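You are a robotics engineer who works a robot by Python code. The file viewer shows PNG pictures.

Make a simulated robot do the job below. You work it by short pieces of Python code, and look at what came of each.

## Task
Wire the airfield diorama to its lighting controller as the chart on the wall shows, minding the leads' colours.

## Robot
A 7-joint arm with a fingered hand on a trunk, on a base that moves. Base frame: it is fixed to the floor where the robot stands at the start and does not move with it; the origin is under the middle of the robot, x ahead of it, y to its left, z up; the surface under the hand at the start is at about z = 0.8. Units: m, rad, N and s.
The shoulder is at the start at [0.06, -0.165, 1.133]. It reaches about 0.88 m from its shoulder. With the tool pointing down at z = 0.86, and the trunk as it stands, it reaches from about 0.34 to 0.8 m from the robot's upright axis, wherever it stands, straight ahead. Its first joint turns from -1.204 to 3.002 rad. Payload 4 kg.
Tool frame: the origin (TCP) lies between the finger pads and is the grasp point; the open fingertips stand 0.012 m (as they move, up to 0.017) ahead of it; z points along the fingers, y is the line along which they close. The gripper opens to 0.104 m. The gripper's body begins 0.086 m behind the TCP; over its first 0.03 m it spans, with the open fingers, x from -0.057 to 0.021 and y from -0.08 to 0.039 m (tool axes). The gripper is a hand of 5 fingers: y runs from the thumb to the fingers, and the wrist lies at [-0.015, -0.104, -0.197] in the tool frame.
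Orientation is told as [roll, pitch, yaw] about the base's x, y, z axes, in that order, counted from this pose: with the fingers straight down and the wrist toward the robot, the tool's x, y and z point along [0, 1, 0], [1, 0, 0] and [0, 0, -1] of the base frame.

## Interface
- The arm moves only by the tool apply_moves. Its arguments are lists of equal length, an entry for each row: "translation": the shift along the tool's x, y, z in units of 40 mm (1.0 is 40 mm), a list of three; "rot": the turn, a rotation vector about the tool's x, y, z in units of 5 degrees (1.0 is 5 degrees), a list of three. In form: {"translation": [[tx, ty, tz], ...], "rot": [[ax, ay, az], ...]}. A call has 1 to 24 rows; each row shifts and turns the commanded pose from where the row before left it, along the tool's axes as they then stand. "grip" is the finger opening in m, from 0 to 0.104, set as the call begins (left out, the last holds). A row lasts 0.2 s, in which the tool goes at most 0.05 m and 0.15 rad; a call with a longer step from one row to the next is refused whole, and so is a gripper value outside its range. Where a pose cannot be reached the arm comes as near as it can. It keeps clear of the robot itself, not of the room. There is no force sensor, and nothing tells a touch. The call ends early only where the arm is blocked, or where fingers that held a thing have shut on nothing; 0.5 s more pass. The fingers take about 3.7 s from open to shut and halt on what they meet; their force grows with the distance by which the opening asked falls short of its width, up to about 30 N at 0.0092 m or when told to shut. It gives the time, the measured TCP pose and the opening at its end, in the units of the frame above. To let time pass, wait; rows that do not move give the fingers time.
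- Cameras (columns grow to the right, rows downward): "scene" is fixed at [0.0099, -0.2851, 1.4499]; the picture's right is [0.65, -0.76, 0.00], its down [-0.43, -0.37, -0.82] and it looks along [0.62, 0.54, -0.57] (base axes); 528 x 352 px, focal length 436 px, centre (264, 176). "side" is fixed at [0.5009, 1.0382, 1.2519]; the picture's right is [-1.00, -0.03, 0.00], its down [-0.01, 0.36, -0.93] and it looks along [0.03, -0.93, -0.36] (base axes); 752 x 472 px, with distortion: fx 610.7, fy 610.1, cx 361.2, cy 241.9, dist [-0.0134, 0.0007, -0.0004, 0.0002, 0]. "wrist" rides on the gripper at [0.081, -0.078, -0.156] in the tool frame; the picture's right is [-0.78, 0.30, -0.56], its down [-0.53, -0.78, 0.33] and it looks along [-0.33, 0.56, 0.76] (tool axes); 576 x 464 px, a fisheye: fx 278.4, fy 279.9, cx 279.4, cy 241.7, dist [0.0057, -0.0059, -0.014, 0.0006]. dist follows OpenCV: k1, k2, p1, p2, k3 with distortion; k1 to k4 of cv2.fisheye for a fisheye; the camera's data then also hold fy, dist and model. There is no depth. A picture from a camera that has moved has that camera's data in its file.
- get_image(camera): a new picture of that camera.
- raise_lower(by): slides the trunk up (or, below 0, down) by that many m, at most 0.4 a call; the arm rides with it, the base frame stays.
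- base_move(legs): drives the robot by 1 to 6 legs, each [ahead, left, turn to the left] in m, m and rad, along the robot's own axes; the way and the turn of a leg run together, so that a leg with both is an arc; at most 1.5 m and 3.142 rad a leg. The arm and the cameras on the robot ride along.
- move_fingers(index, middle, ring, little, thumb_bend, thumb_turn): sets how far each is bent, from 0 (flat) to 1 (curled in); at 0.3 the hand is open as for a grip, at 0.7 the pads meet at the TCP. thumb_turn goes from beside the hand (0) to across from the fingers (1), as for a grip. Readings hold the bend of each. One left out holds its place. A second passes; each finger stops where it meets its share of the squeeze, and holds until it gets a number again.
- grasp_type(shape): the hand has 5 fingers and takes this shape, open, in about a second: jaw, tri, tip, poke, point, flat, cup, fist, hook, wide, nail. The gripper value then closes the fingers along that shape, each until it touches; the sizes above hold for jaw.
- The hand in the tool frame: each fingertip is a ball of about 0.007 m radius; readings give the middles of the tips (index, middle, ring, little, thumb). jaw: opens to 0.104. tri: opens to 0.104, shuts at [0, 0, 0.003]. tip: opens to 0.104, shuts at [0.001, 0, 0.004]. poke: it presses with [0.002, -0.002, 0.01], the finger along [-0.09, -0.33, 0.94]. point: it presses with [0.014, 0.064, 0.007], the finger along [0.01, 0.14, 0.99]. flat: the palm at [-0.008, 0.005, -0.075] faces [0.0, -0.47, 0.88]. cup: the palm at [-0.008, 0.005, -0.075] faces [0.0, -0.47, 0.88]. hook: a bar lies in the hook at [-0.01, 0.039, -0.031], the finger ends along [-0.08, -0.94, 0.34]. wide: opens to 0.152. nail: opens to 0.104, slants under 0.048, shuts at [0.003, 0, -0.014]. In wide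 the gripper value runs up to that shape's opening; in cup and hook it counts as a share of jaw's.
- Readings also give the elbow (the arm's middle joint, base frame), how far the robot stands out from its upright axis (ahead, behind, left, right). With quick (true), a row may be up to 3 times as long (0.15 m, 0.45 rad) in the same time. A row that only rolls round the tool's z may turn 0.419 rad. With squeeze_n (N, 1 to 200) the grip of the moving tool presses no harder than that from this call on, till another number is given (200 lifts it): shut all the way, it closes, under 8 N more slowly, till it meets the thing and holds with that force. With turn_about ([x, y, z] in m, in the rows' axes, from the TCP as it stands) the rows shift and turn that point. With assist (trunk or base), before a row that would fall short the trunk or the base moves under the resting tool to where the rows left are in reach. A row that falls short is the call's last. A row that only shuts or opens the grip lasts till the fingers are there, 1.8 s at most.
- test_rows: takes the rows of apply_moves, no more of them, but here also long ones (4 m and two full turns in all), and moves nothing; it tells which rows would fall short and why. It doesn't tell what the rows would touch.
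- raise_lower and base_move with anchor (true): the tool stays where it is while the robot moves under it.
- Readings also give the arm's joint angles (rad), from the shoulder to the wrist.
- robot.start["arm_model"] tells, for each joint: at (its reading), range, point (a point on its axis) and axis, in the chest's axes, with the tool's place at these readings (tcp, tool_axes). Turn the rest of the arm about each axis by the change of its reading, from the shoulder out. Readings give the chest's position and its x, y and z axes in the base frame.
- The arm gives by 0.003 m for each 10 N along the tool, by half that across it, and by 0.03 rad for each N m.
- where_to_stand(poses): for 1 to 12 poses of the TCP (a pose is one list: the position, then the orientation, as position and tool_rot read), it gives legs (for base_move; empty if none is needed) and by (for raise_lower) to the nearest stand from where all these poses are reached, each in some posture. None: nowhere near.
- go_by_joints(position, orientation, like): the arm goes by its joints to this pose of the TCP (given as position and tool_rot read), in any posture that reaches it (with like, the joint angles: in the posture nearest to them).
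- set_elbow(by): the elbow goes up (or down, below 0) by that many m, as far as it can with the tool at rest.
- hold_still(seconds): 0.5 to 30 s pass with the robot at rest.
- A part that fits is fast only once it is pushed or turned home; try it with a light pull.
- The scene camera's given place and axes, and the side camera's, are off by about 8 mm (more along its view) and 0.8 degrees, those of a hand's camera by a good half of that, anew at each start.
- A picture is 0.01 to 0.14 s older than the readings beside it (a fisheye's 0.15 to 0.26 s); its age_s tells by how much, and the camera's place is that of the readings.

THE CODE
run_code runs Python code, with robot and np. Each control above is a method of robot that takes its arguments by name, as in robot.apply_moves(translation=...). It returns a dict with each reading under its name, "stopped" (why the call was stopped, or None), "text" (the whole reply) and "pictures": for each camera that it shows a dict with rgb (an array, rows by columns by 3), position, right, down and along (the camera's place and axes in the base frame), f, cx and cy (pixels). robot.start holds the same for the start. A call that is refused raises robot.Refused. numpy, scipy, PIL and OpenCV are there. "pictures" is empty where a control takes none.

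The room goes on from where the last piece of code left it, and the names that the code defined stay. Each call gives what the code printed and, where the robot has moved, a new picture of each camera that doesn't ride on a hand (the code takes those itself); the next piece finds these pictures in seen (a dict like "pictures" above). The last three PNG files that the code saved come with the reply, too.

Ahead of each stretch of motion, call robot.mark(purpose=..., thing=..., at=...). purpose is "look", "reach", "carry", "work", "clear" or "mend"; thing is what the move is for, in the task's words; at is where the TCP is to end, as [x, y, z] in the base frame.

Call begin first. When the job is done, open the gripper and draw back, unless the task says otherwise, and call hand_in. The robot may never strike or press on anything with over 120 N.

Request:
begin()

```text
The code runs in /workdir/runs/start0.
t: 0.0
position: [0.6517, -0.1364, 1.094]
tool_rot: [0.001, 0.001, 0.0]
grip_width: 0.1037
shape: jaw
bend: [0.3, 0.3, 0.3, 0.3, 0.3, 0.97]
fingertips: [[0.0061, 0.0586, 0.0036], [-0.0114, 0.0592, 0.0037], [-0.0284, 0.0589, -0.0002], [-0.0426, 0.0573, -0.0185], [-0.0001, -0.0594, 0.0022]]
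joint angles: [1.419, 0.536, -0.817, 1.51, 0.878, -1.744, 0.646]
elbow: [0.3563, -0.3257, 1.1009]
trunk travel left (down, up): [-0.628, 0.282]
robot x, y, heading: [-0.0006, -0.0007, 0.004]
stands out: [0.726, 0.24, 0.24, 0.41]
chest position: [0.0028, -0.0035, 1.1324]
chest axes: [[1.0, 0.0, -0.0032], [0.0, 1.0, 0.0023], [0.0032, -0.0023, 1.0]]
at 0 s; pictures: scene, side
```

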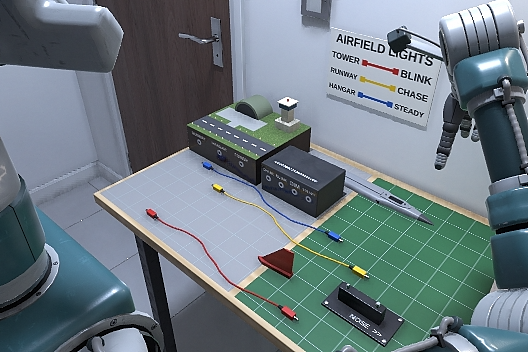

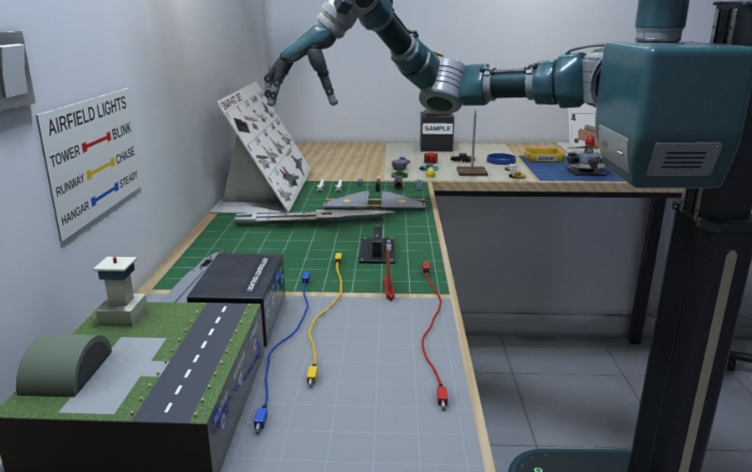

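```python
from PIL import Image
import cv2, json
print(robot.start.keys())
print(robot.start['arm_model'])
P={}
for c in ['scene','side','wrist']:
    r=robot.get_image(camera=c)
    p=r['pictures'][c]; P[c]=p
    print(c,{k:v for k,v in p.items() if k!='rgb'})
def crop(p,box,s,name):
    im=Image.fromarray(p['rgb'] if isinstance(p,dict) else p).crop(box)
    im=im.resize((int(im.width*s),int(im.height*s)),Image.BICUBIC); im.save(name)
crop(P['scene'],(170,80,380,260),6,'a.png')
crop(P['side'],(180,230,480,472),4,'b.png')
crop(P['wrist'],(0,0,576,464),2,'c.png')
```

```text
dict_keys(['stopped', 'text', 't', 'position', 'tool_rot', 'grip_width', 'shape', 'bend', 'fingertips', 'joint angles', 'elbow', 'trunk travel left (down, up)', 'robot x, y, heading', 'stands out', 'chest position', 'chest axes', 'pictures', 'arm_model'])
{'at': [1.41808, 0.53617, -0.81629, 1.51006, 0.8779, -1.74428, 0.64647], 'range': [[-1.15192, 2.96706], [-0.40143, 2.56563], [-2.56563, 2.56563], [0.03491, 2.51327], [-2.86234, 2.86234], [-2.00713, 2.00713], [-3.00197, 3.00197]], 'point': [[0.0564, -0.0924, 0.0003], [0.0564, -0.1624, 0.0005], [0.1431, -0.2146, -0.0125], [0.3548, -0.3237, -0.0303], [0.4246, -0.2736, 0.0291], [0.5379, -0.144, 0.1621], [0.5712, -0.1442, 0.1184]], 'axis': [[0.0, -1.0, 0.0023], [-0.1489, -0.0023, -0.9888], [0.8501, -0.5112, -0.1269], [-0.2375, -0.587, 0.7739], [0.5209, 0.5956, 0.6116], [0.4791, -0.7969, 0.368], [0.606, -0.003, -0.7955]], 'slides': [False, False, False, False, False, False, False], 'tcp': [0.6434, -0.1298, -0.0346], 'tool_axes': [[0.0, 1.0, -0.0037], [1.0, 0.0, 0.0052], [0.0052, -0.0037, -1.0]]}
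scene {'position': array([ 0.0099, -0.2851,  1.4499]), 'right': array([ 0.6539, -0.7566,  0.    ]), 'down': array([-0.4336, -0.3747, -0.8195]), 'along': array([ 0.62  ,  0.5359, -0.5731]), 'f': 436.5, 'cx': 264.0, 'cy': 176.0, 'age_s': 0.04}
side {'position': array([0.5009, 1.0382, 1.2519]), 'right': array([-0.9994, -0.0341,  0.    ]), 'down': array([-0.0122,  0.3572, -0.9339]), 'along': array([ 0.0318, -0.9334, -0.3574]), 'f': 610.7, 'cx': 361.2, 'cy': 241.9, 'fy': 610.1, 'dist': array([-0.0134,  0.0007, -0.0004,  0.0002,  0.    ]), 'model': 'radial', 'age_s': 0.07}
wrist {'position': array([ 0.5728, -0.0534,  1.2493]), 'right': array([ 0.2971, -0.7762,  0.5562]), 'down': array([-0.7777, -0.5346, -0.3307]), 'along': array([ 0.554 , -0.3343, -0.7624]), 'f': 278.4, 'cx': 279.4, 'cy': 241.7, 'fy': 279.9, 'dist': array([ 0.0057, -0.0059, -0.014 ,  0.0006]), 'model': 'fisheye', 'age_s': 0.227}
at 0 s; pictures: a.png, b.png, c.png
```

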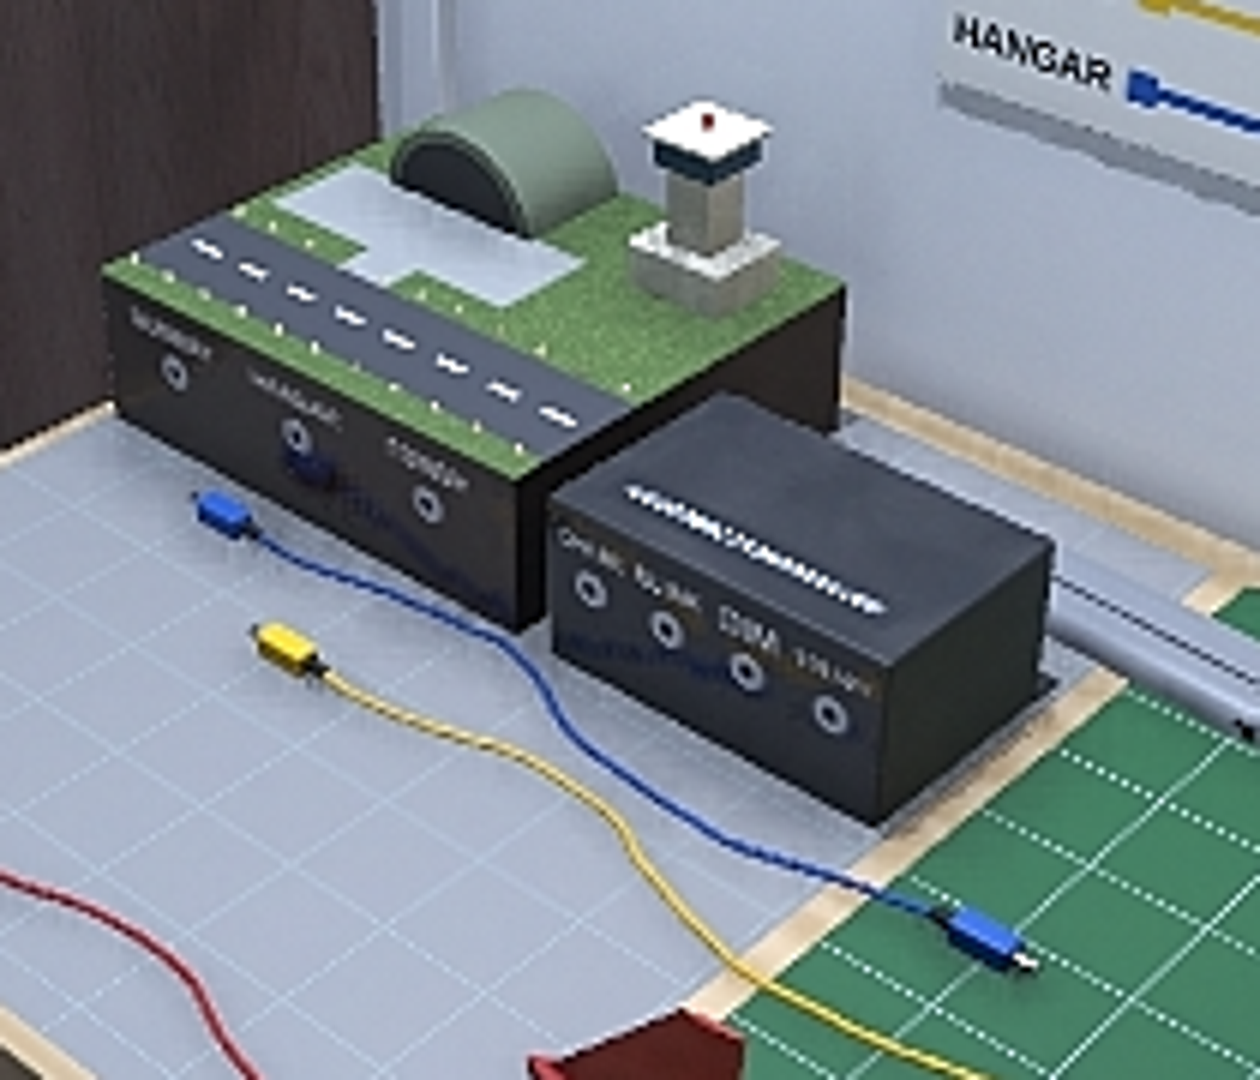

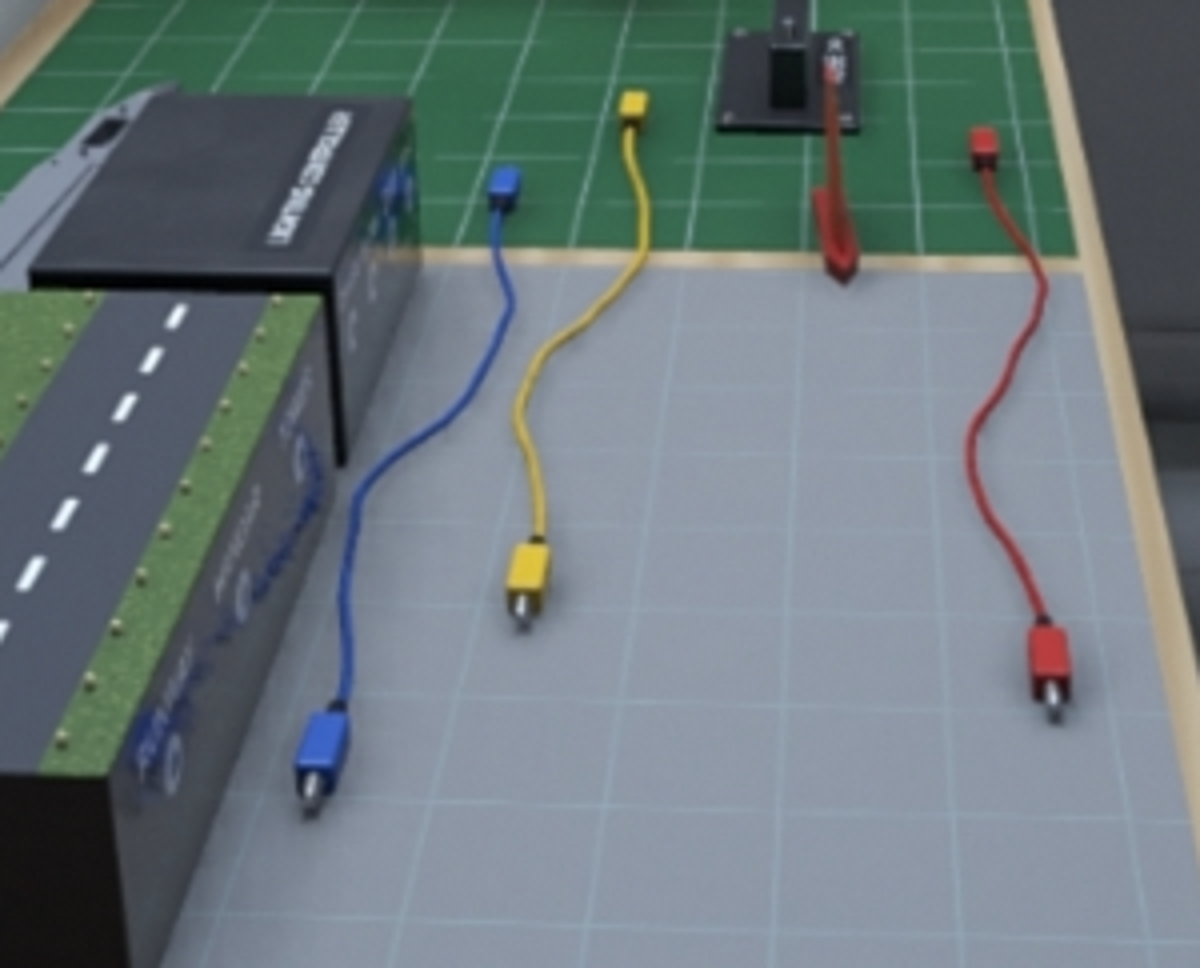

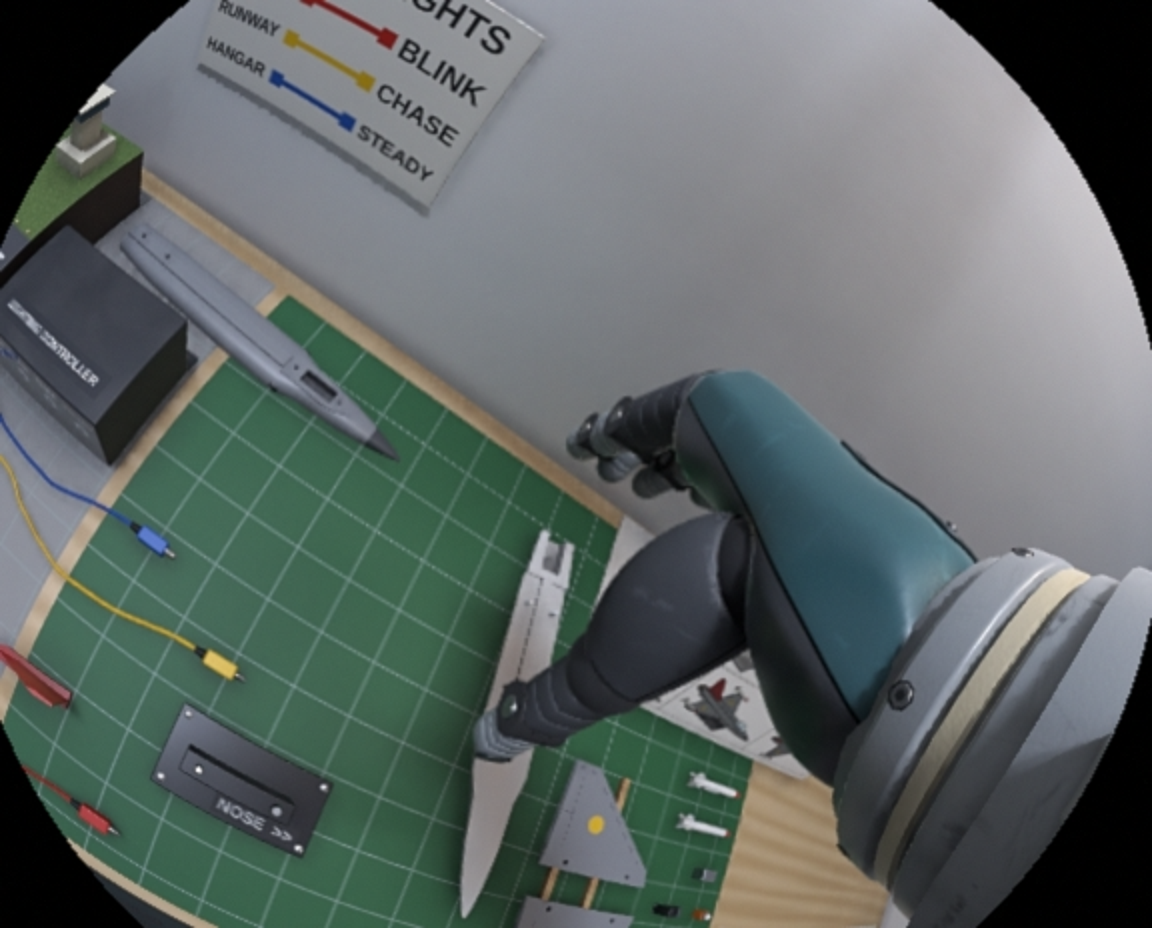

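```python
from scipy.spatial.transform import Rotation as Rot
from PIL import ImageDraw
def grab(c,n=6):
    ps=[robot.get_image(camera=c) for i in range(n)]
    p=dict(ps[-1]['pictures'][c]); p['rgb']=np.clip(np.mean([q['pictures'][c]['rgb'].astype(float) for q in ps],0)+.5,0,255).astype(np.uint8)
    p['rd']={k:v for k,v in ps[-1].items() if k not in('pictures',)}
    return p
for c in ['scene','side','wrist']: P[c]=grab(c,8)
P0=dict(P)
print(P['wrist']['rd'])
def camR(p): 
    M=np.array([p['right'],p['down'],p['along']]).T
    u,s,vt=np.linalg.svd(M); return u@vt
def Kof(p): return np.array([[p['f'],0,p['cx']],[0,p.get('fy',p['f']),p['cy']],[0,0,1.]])
def projc(p,Xc):
    Xc=np.atleast_2d(Xc); m=p.get('model')
    if m=='fisheye':
        r=np.hypot(Xc[:,0],Xc[:,1]); th=np.arctan2(r,Xc[:,2]); k=p['dist']
        td=th*(1+k[0]*th**2+k[1]*th**4+k[2]*th**6+k[3]*th**8)
        x=Xc[:,0]/r*td; y=Xc[:,1]/r*td
    else:
        x=Xc[:,0]/Xc[:,2]; y=Xc[:,1]/Xc[:,2]
        if m=='radial':
            k1,k2,p1,p2,k3=p['dist']; r2=x*x+y*y; d=1+k1*r2+k2*r2**2+k3*r2**3
            x,y=x*d+2*p1*x*y+p2*(r2+2*x*x), y*d+p1*(r2+2*y*y)+2*p2*x*y
    return np.c_[p['f']*x+p['cx'],p.get('fy',p['f'])*y+p['cy']]
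def proj(p,X): return projc(p,(np.atleast_2d(X)-p['position'])@camR(p))
def rayc(p,uv):
    uv=np.array(uv,float).reshape(1,1,2); m=p.get('model')
    if m=='fisheye': n=cv2.fisheye.undistortPoints(uv,Kof(p),np.array(p['dist']))[0,0]
    else: n=cv2.undistortPoints(uv,Kof(p),np.array(p.get('dist',np.zeros(5))))[0,0]
    d=np.r_[n,1]; return d/np.linalg.norm(d)
def ray(p,uv): return camR(p)@rayc(p,uv)
def onz(p,uv,z):
    d=ray(p,uv); return p['position']+d*(z-p['position'][2])/d[2]
def tri(obs):
    A=np.zeros((3,3));b=np.zeros(3)
    for p,uv in obs:
        d=ray(p,uv);M=np.eye(3)-np.outer(d,d);A+=M;b+=M@p['position']
    X=np.linalg.solve(A,b); return X,[np.round(proj(p,X)[0]-uv,1) for p,uv in obs]
def tile(p,c,h,s,step=5,marks=None):
    # pixel centre of index i has coordinate i
    rgb=p['rgb'] if isinstance(p,dict) else p
    hx,hy=(h,h) if np.isscalar(h) else h
    x0,y0=int(round(c[0]))-hx,int(round(c[1]))-hy
    im=Image.fromarray(rgb).crop((x0,y0,x0+2*hx,y0+2*hy)).resize((2*hx*s,2*hy*s),Image.BICUBIC)
    d=ImageDraw.Draw(im)
    for x in range(x0,x0+2*hx):
        if x%step==0:
            X=(x-x0+.5)*s; d.line([X,0,X,6],fill=(255,255,0)); 
            if x%(2*step)==0:d.text((X-8,7),str(x),fill=(255,255,0))
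    for y in range(y0,y0+2*hy):
        if y%step==0:
            Y=(y-y0+.5)*s; d.line([0,Y,6,Y],fill=(255,255,0)); 
            if y%(2*step)==0:d.text((8,Y-5),str(y),fill=(255,255,0))
    if marks is not None:
        for m in marks:
            X,Y=(m[0]-x0+.5)*s,(m[1]-y0+.5)*s
            d.ellipse([X-2,Y-2,X+2,Y+2],fill=(255,0,255))
    im.info['o']=(x0,y0,s)
    return im
def sheet(ims,cols,name):
    w=max(i.width for i in ims);h=max(i.height for i in ims);rows=(len(ims)+cols-1)//cols
    S=Image.new('RGB',(w*cols,h*rows))
    for k,i in enumerate(ims):S.paste(i,((k%cols)*w,(k//cols)*h))
    S.save(name)
np.set_printoptions(precision=4,suppress=True,linewidth=160)
sc=[(207,165),(218,188),(152,213),(334,236),(360,271),(289,313)]
sd=[(261,418),(312,375),(442,396),(306,277),(338,257),(426,267)]
for a,b in zip(sc,sd): print(tri([(P['scene'],a),(P['side'],b)]))
sheet([tile(P['scene'],c,16,12) for c in sc],3,'a.png')
sheet([tile(P['side'],c,20,10) for c in sd],3,'b.png')
tile(P['scene'],(255,170),(75,50),9).save('c.png')
```

```text
{'stopped': None, 'text': 'taken', 'taken': ''}
(array([0.6377, 0.4582, 0.8118]), [array([-0.5,  0.5]), array([-1.2, -0.9])])
(array([0.5883, 0.3654, 0.8096]), [array([-0.3,  0.3]), array([-0.6, -0.4])])
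(array([0.4235, 0.4091, 0.8111]), [array([ 0.2, -0.1]), array([0.4, 0.2])])
(array([0.6325, 0.0548, 0.8077]), [array([-0.1,  0.1]), array([-0.1, -0.1])])
(array([ 0.582 , -0.0391,  0.8079]), [array([ 0., -0.]), array([0., 0.])])
(array([0.4155, 0.0049, 0.8074]), [array([ 0.8, -0.7]), array([0.9, 0.5])])
at 0 s; pictures: a.png, b.png, c.png
```

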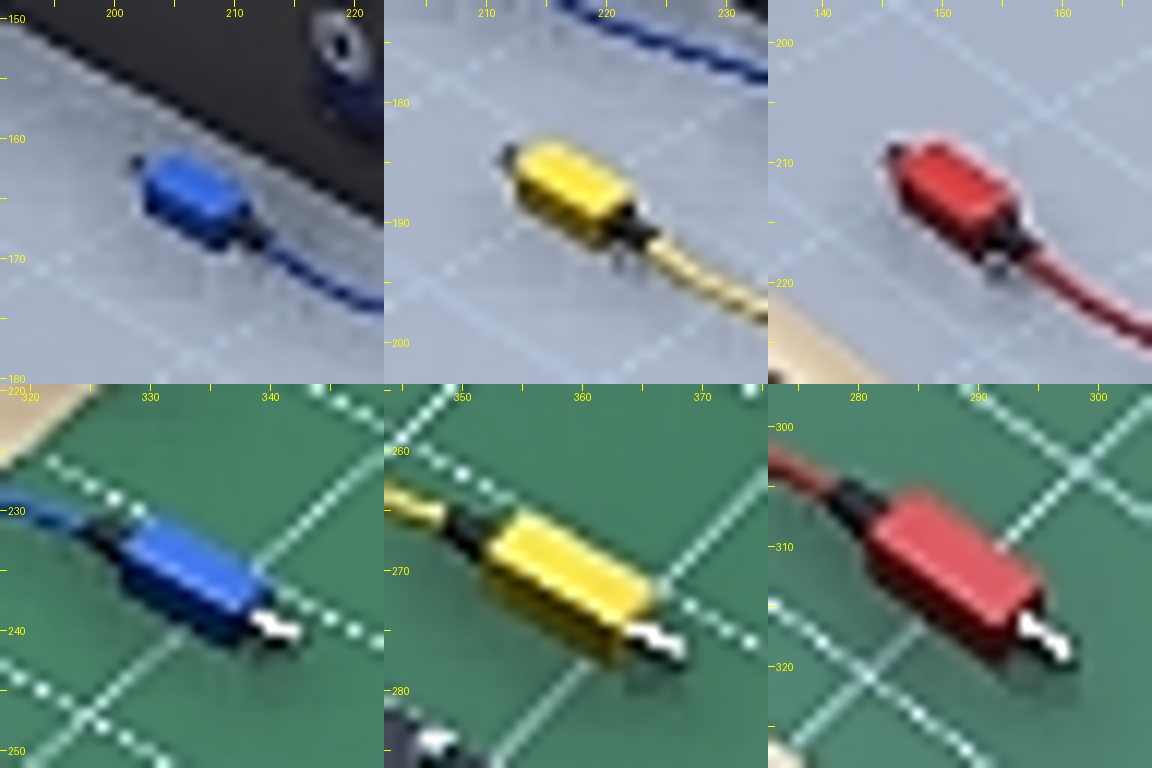

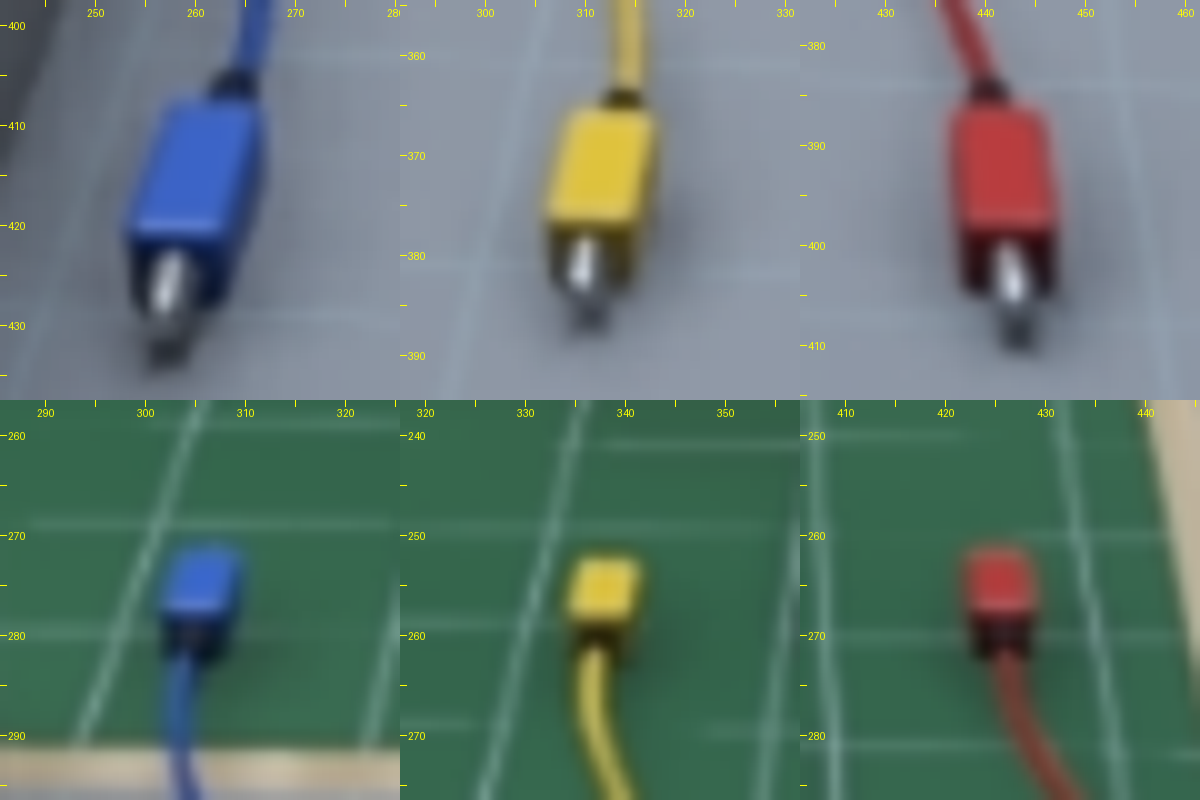

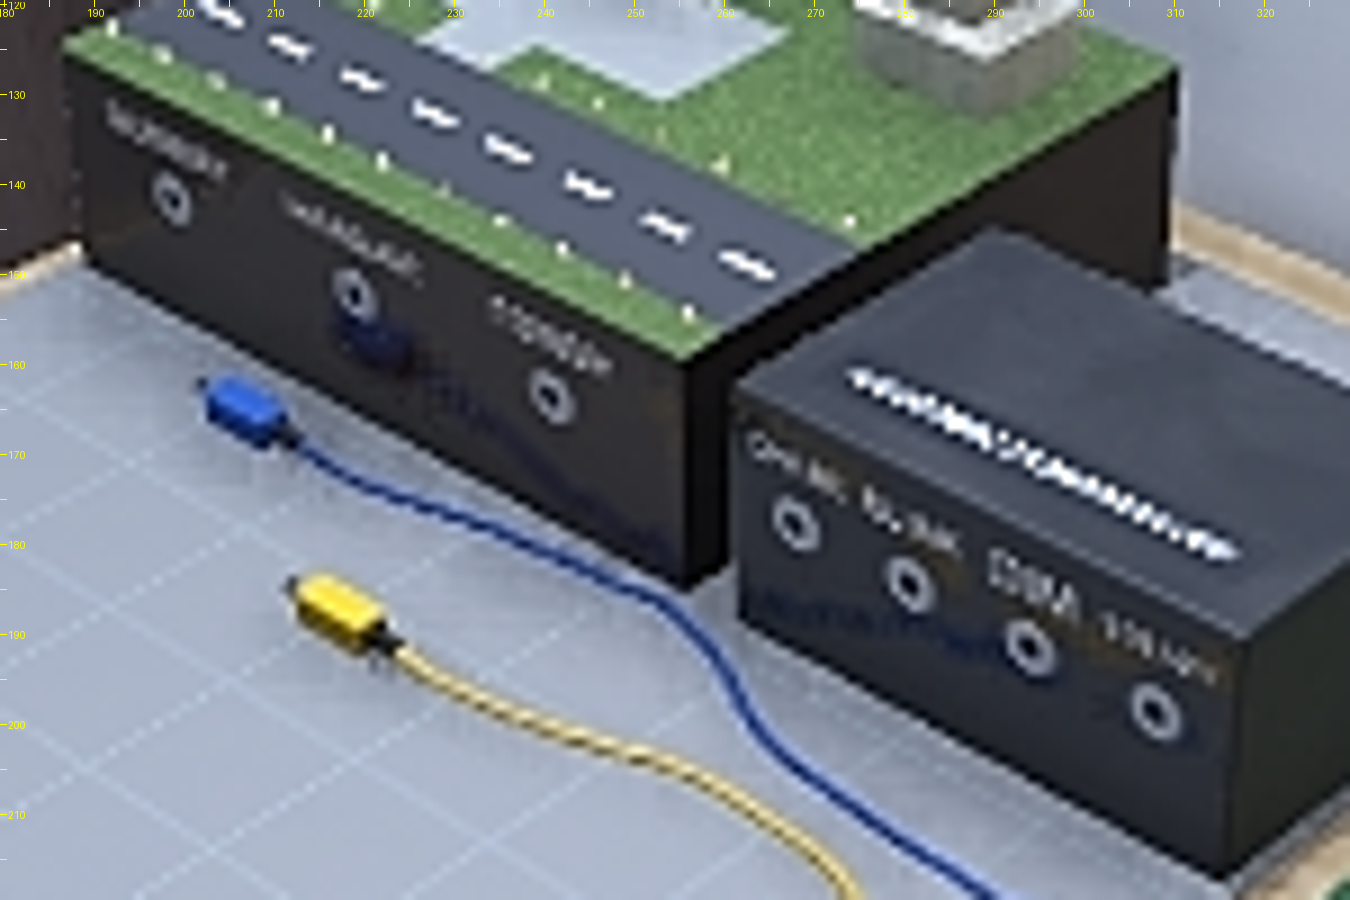

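```python
tile(P['side'],(150,355),(150,117),5,10).save('a.png')
tile(P['scene'],(330,250),(110,100),6,10).save('b.png')
tile(P['wrist'],(120,270),(120,190),4,10).save('c.png')
for n,uv in dict(dl=(189,149),dr=(256,185.3),cl=(261.5,189),cr=(315.5,217.5)).items(): print(n,onz(P['scene'],uv,0.803))
```

```text
dl [0.6718 0.5682 0.803 ]
dr [0.6658 0.3084 0.803 ]
cl [0.6631 0.2877 0.803 ]
cr [0.6617 0.1233 0.803 ]
at 0 s; pictures: a.png, b.png, c.png
```

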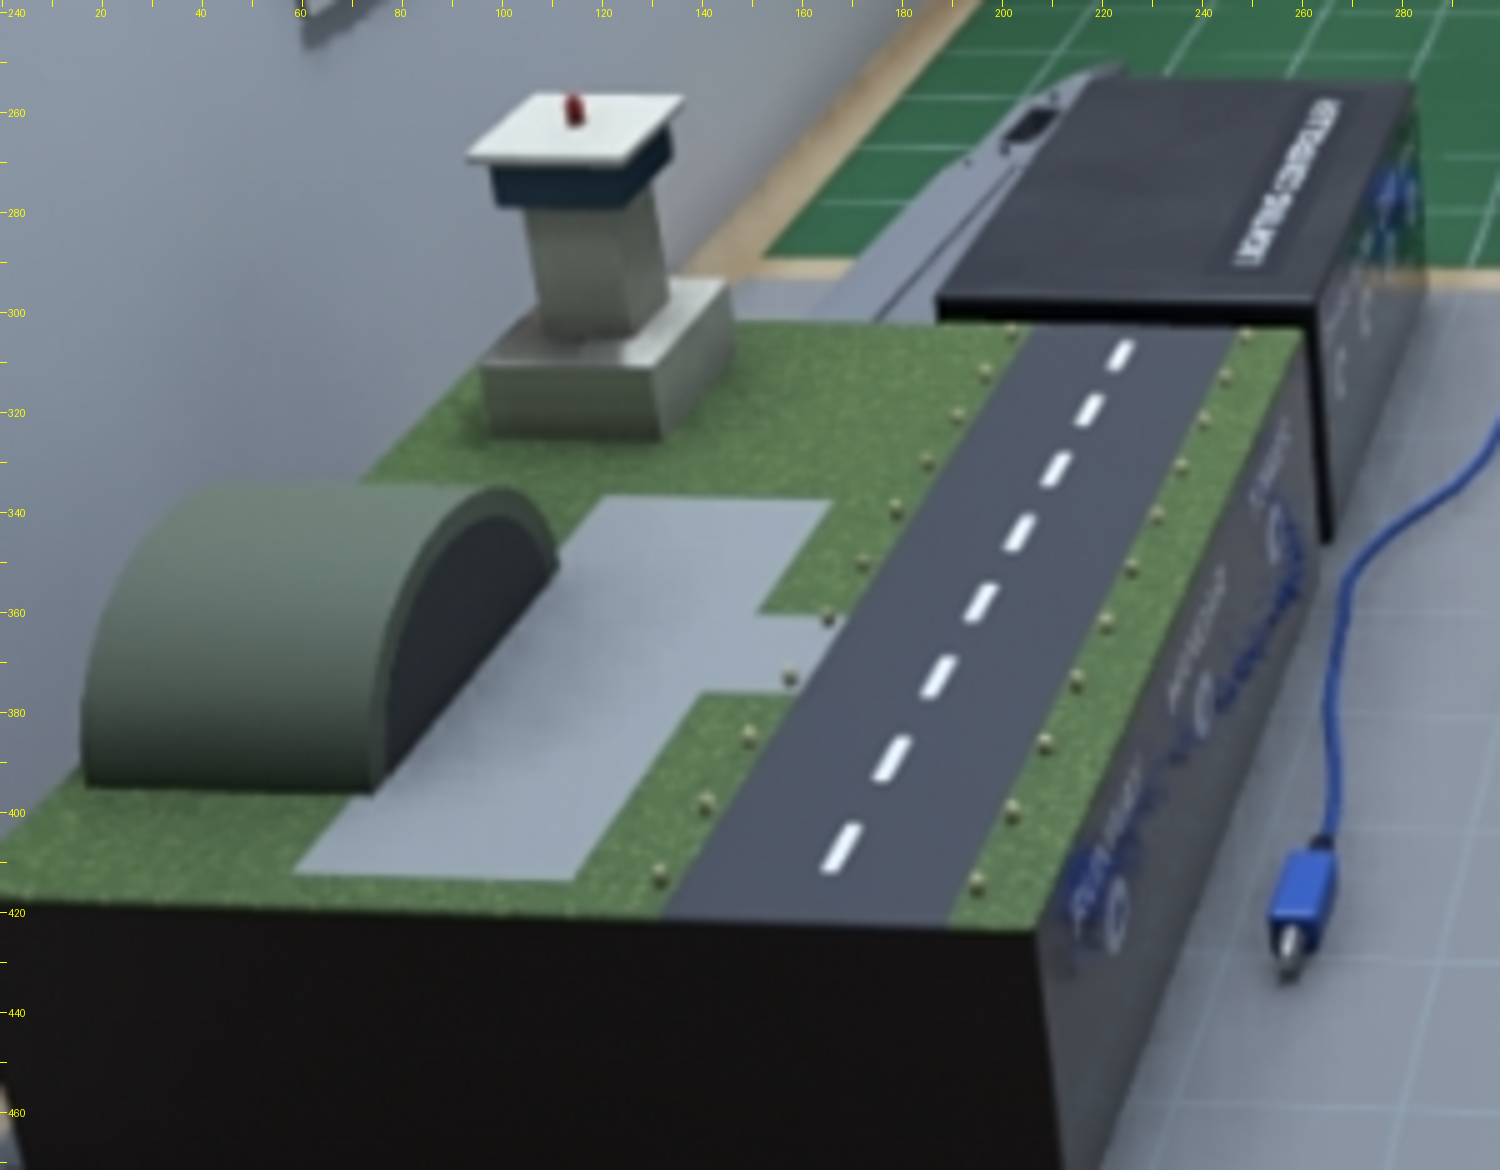

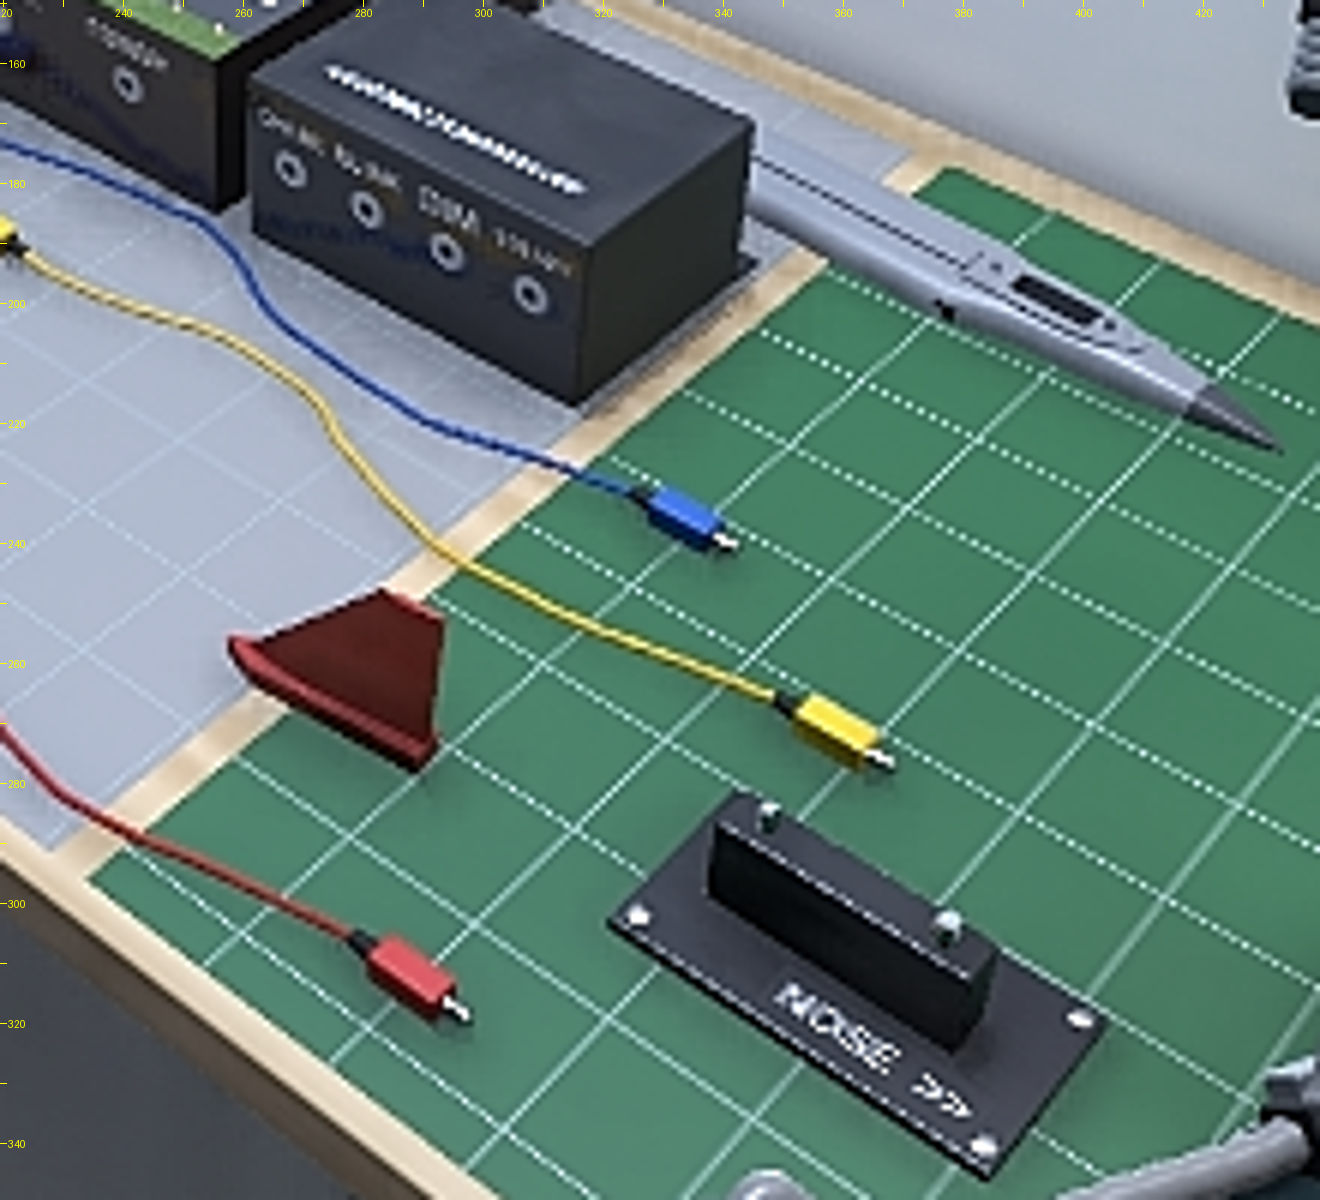

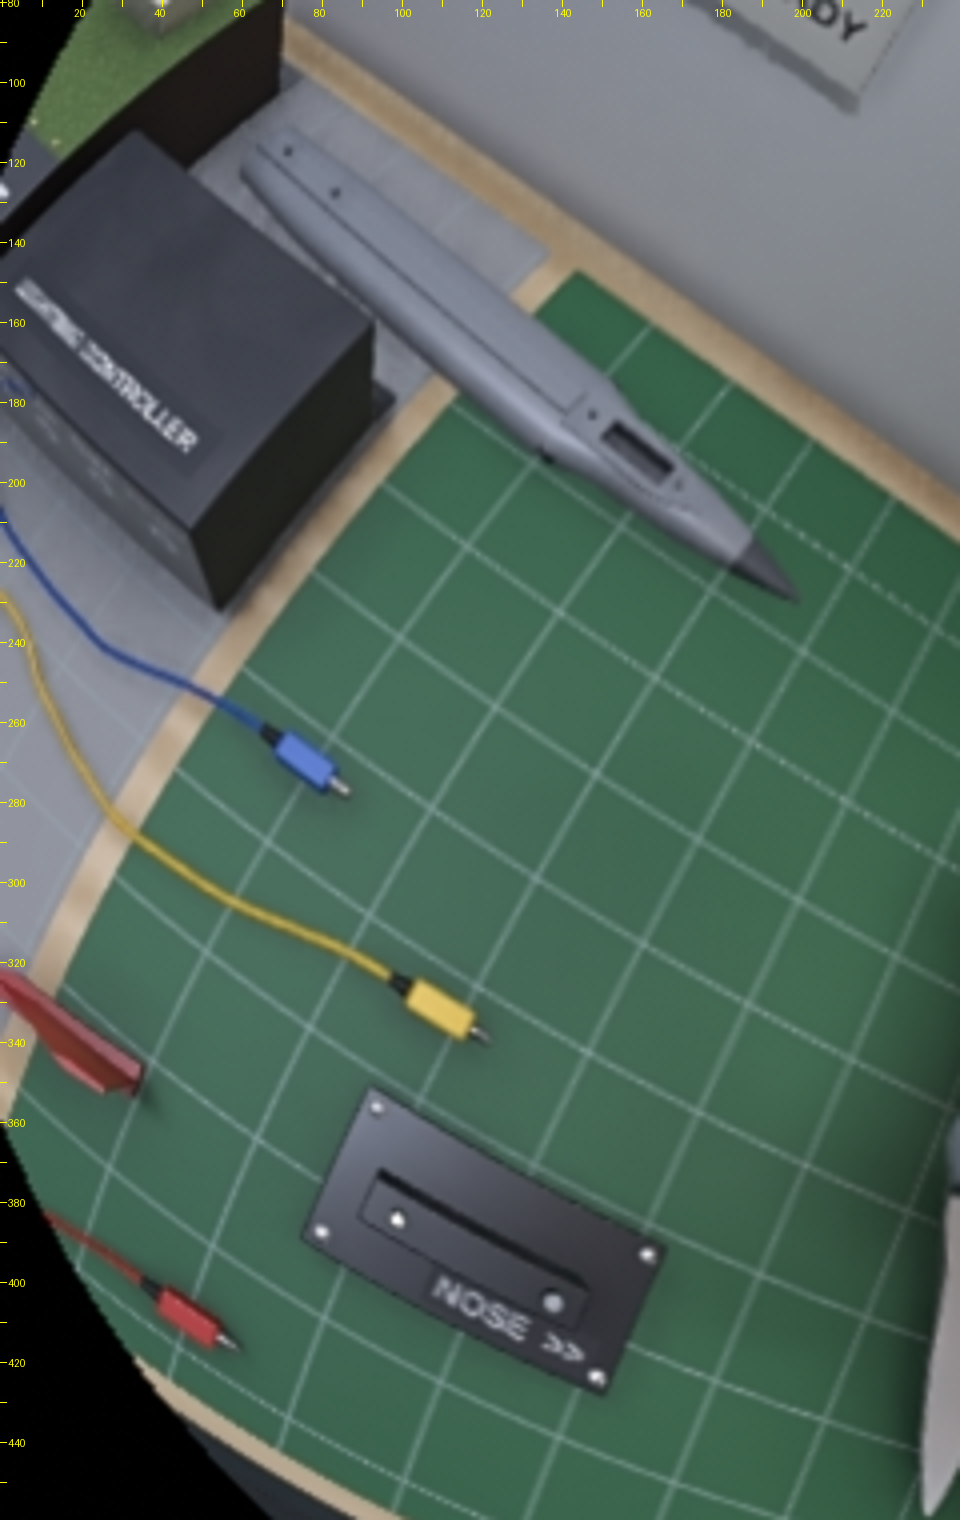

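```python
from scipy.optimize import least_squares
R0=np.array([[0,1,0],[1,0,0],[0,0,-1.]]).T
def Rof(rpy): return Rot.from_euler('xyz',rpy).as_matrix()@R0
def rpyof(R): return Rot.from_matrix(R@R0.T).as_euler('xyz')
for n,a,b in [('RUN',(198.6,141.6),(222.3,420.5)),('HAN',(218.9,152.2),(240,378.5)),('TOW',(240.7,163.5),(254.7,344.5)),('dtl',(186.6,124.5),(206.3,423.5)),('dtr',(255.3,159.5),(260,303.3)),('ctl',(261,162.5),(262.5,298)),('ctr',(317.5,190.5),(282,253.5)),('cbl',(290,144.7),(186.5,296.5)),('fin',(258,255.5),(390.5,295))]:
    print(n,tri([(P['scene'],a),(P['side'],b)]))
print(onz(P['scene'],(289,278),0.803))
G=[[.638,.458,.81,0,0,0],[.588,.365,.81,0,0,0],[.4235,.409,.81,0,0,0],[.6325,.055,.81,0,0,np.pi],[.582,-.039,.81,0,0,np.pi],[.4155,.005,.81,0,0,np.pi]]
Sx=[[.65,y,.85,0,0,-np.pi/2] for y in (.52,.437,.35,.265,.225,.145)]
print(robot.where_to_stand(poses=G+Sx)['text'])
print(robot.where_to_stand(poses=G[:3]+Sx[:3])['text'])
print(robot.where_to_stand(poses=G[3:]+Sx[3:])['text'])
tile(P['side'],(330,60),(80,60),8,5).save('a.png')
tile(P['side'],(600,300),(152,172),3,10).save('b.png')
tile(P['scene'],(110,230),(110,122),4,10).save('c.png')
```

```text
RUN (array([0.6647, 0.5151, 0.8501]), [array([-0.2,  0.2]), array([-0.7, -0.5])])
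HAN (array([0.6636, 0.4358, 0.8492]), [array([-0.2,  0.3]), array([-0.6, -0.5])])
TOW (array([0.6622, 0.3568, 0.8484]), [array([-0.3,  0.4]), array([-0.7, -0.6])])
dtl (array([0.6666, 0.5624, 0.8836]), [array([-0.5,  0.6]), array([-1.8, -1.5])])
dtr (array([0.6623, 0.3067, 0.8819]), [array([-0.1,  0.2]), array([-0.3, -0.2])])
ctl (array([0.6623, 0.2887, 0.881 ]), [array([-0.1,  0.2]), array([-0.3, -0.3])])
ctr (array([0.6608, 0.1238, 0.8799]), [array([-0.,  0.]), array([-0., -0.])])
cbl (array([0.7695, 0.286 , 0.8813]), [array([-0.4,  0.7]), array([-1., -1.])])
fin (array([0.4818, 0.1366, 0.813 ]), [array([ 0.8, -0.8]), array([1.2, 0.8])])
[0.4804 0.0575 0.803 ]
legs: [[0.225, 0.375, 0.0]]
by: 0.1
legs: [[0.225, 0.375, 0.0], [0.0, 0.0, 0.262]]
by: 0.1
legs: [[0.225, 0.15, 0.0]]
by: 0.0
at 0 s; pictures: scene, side, a.png, b.png, c.png
```

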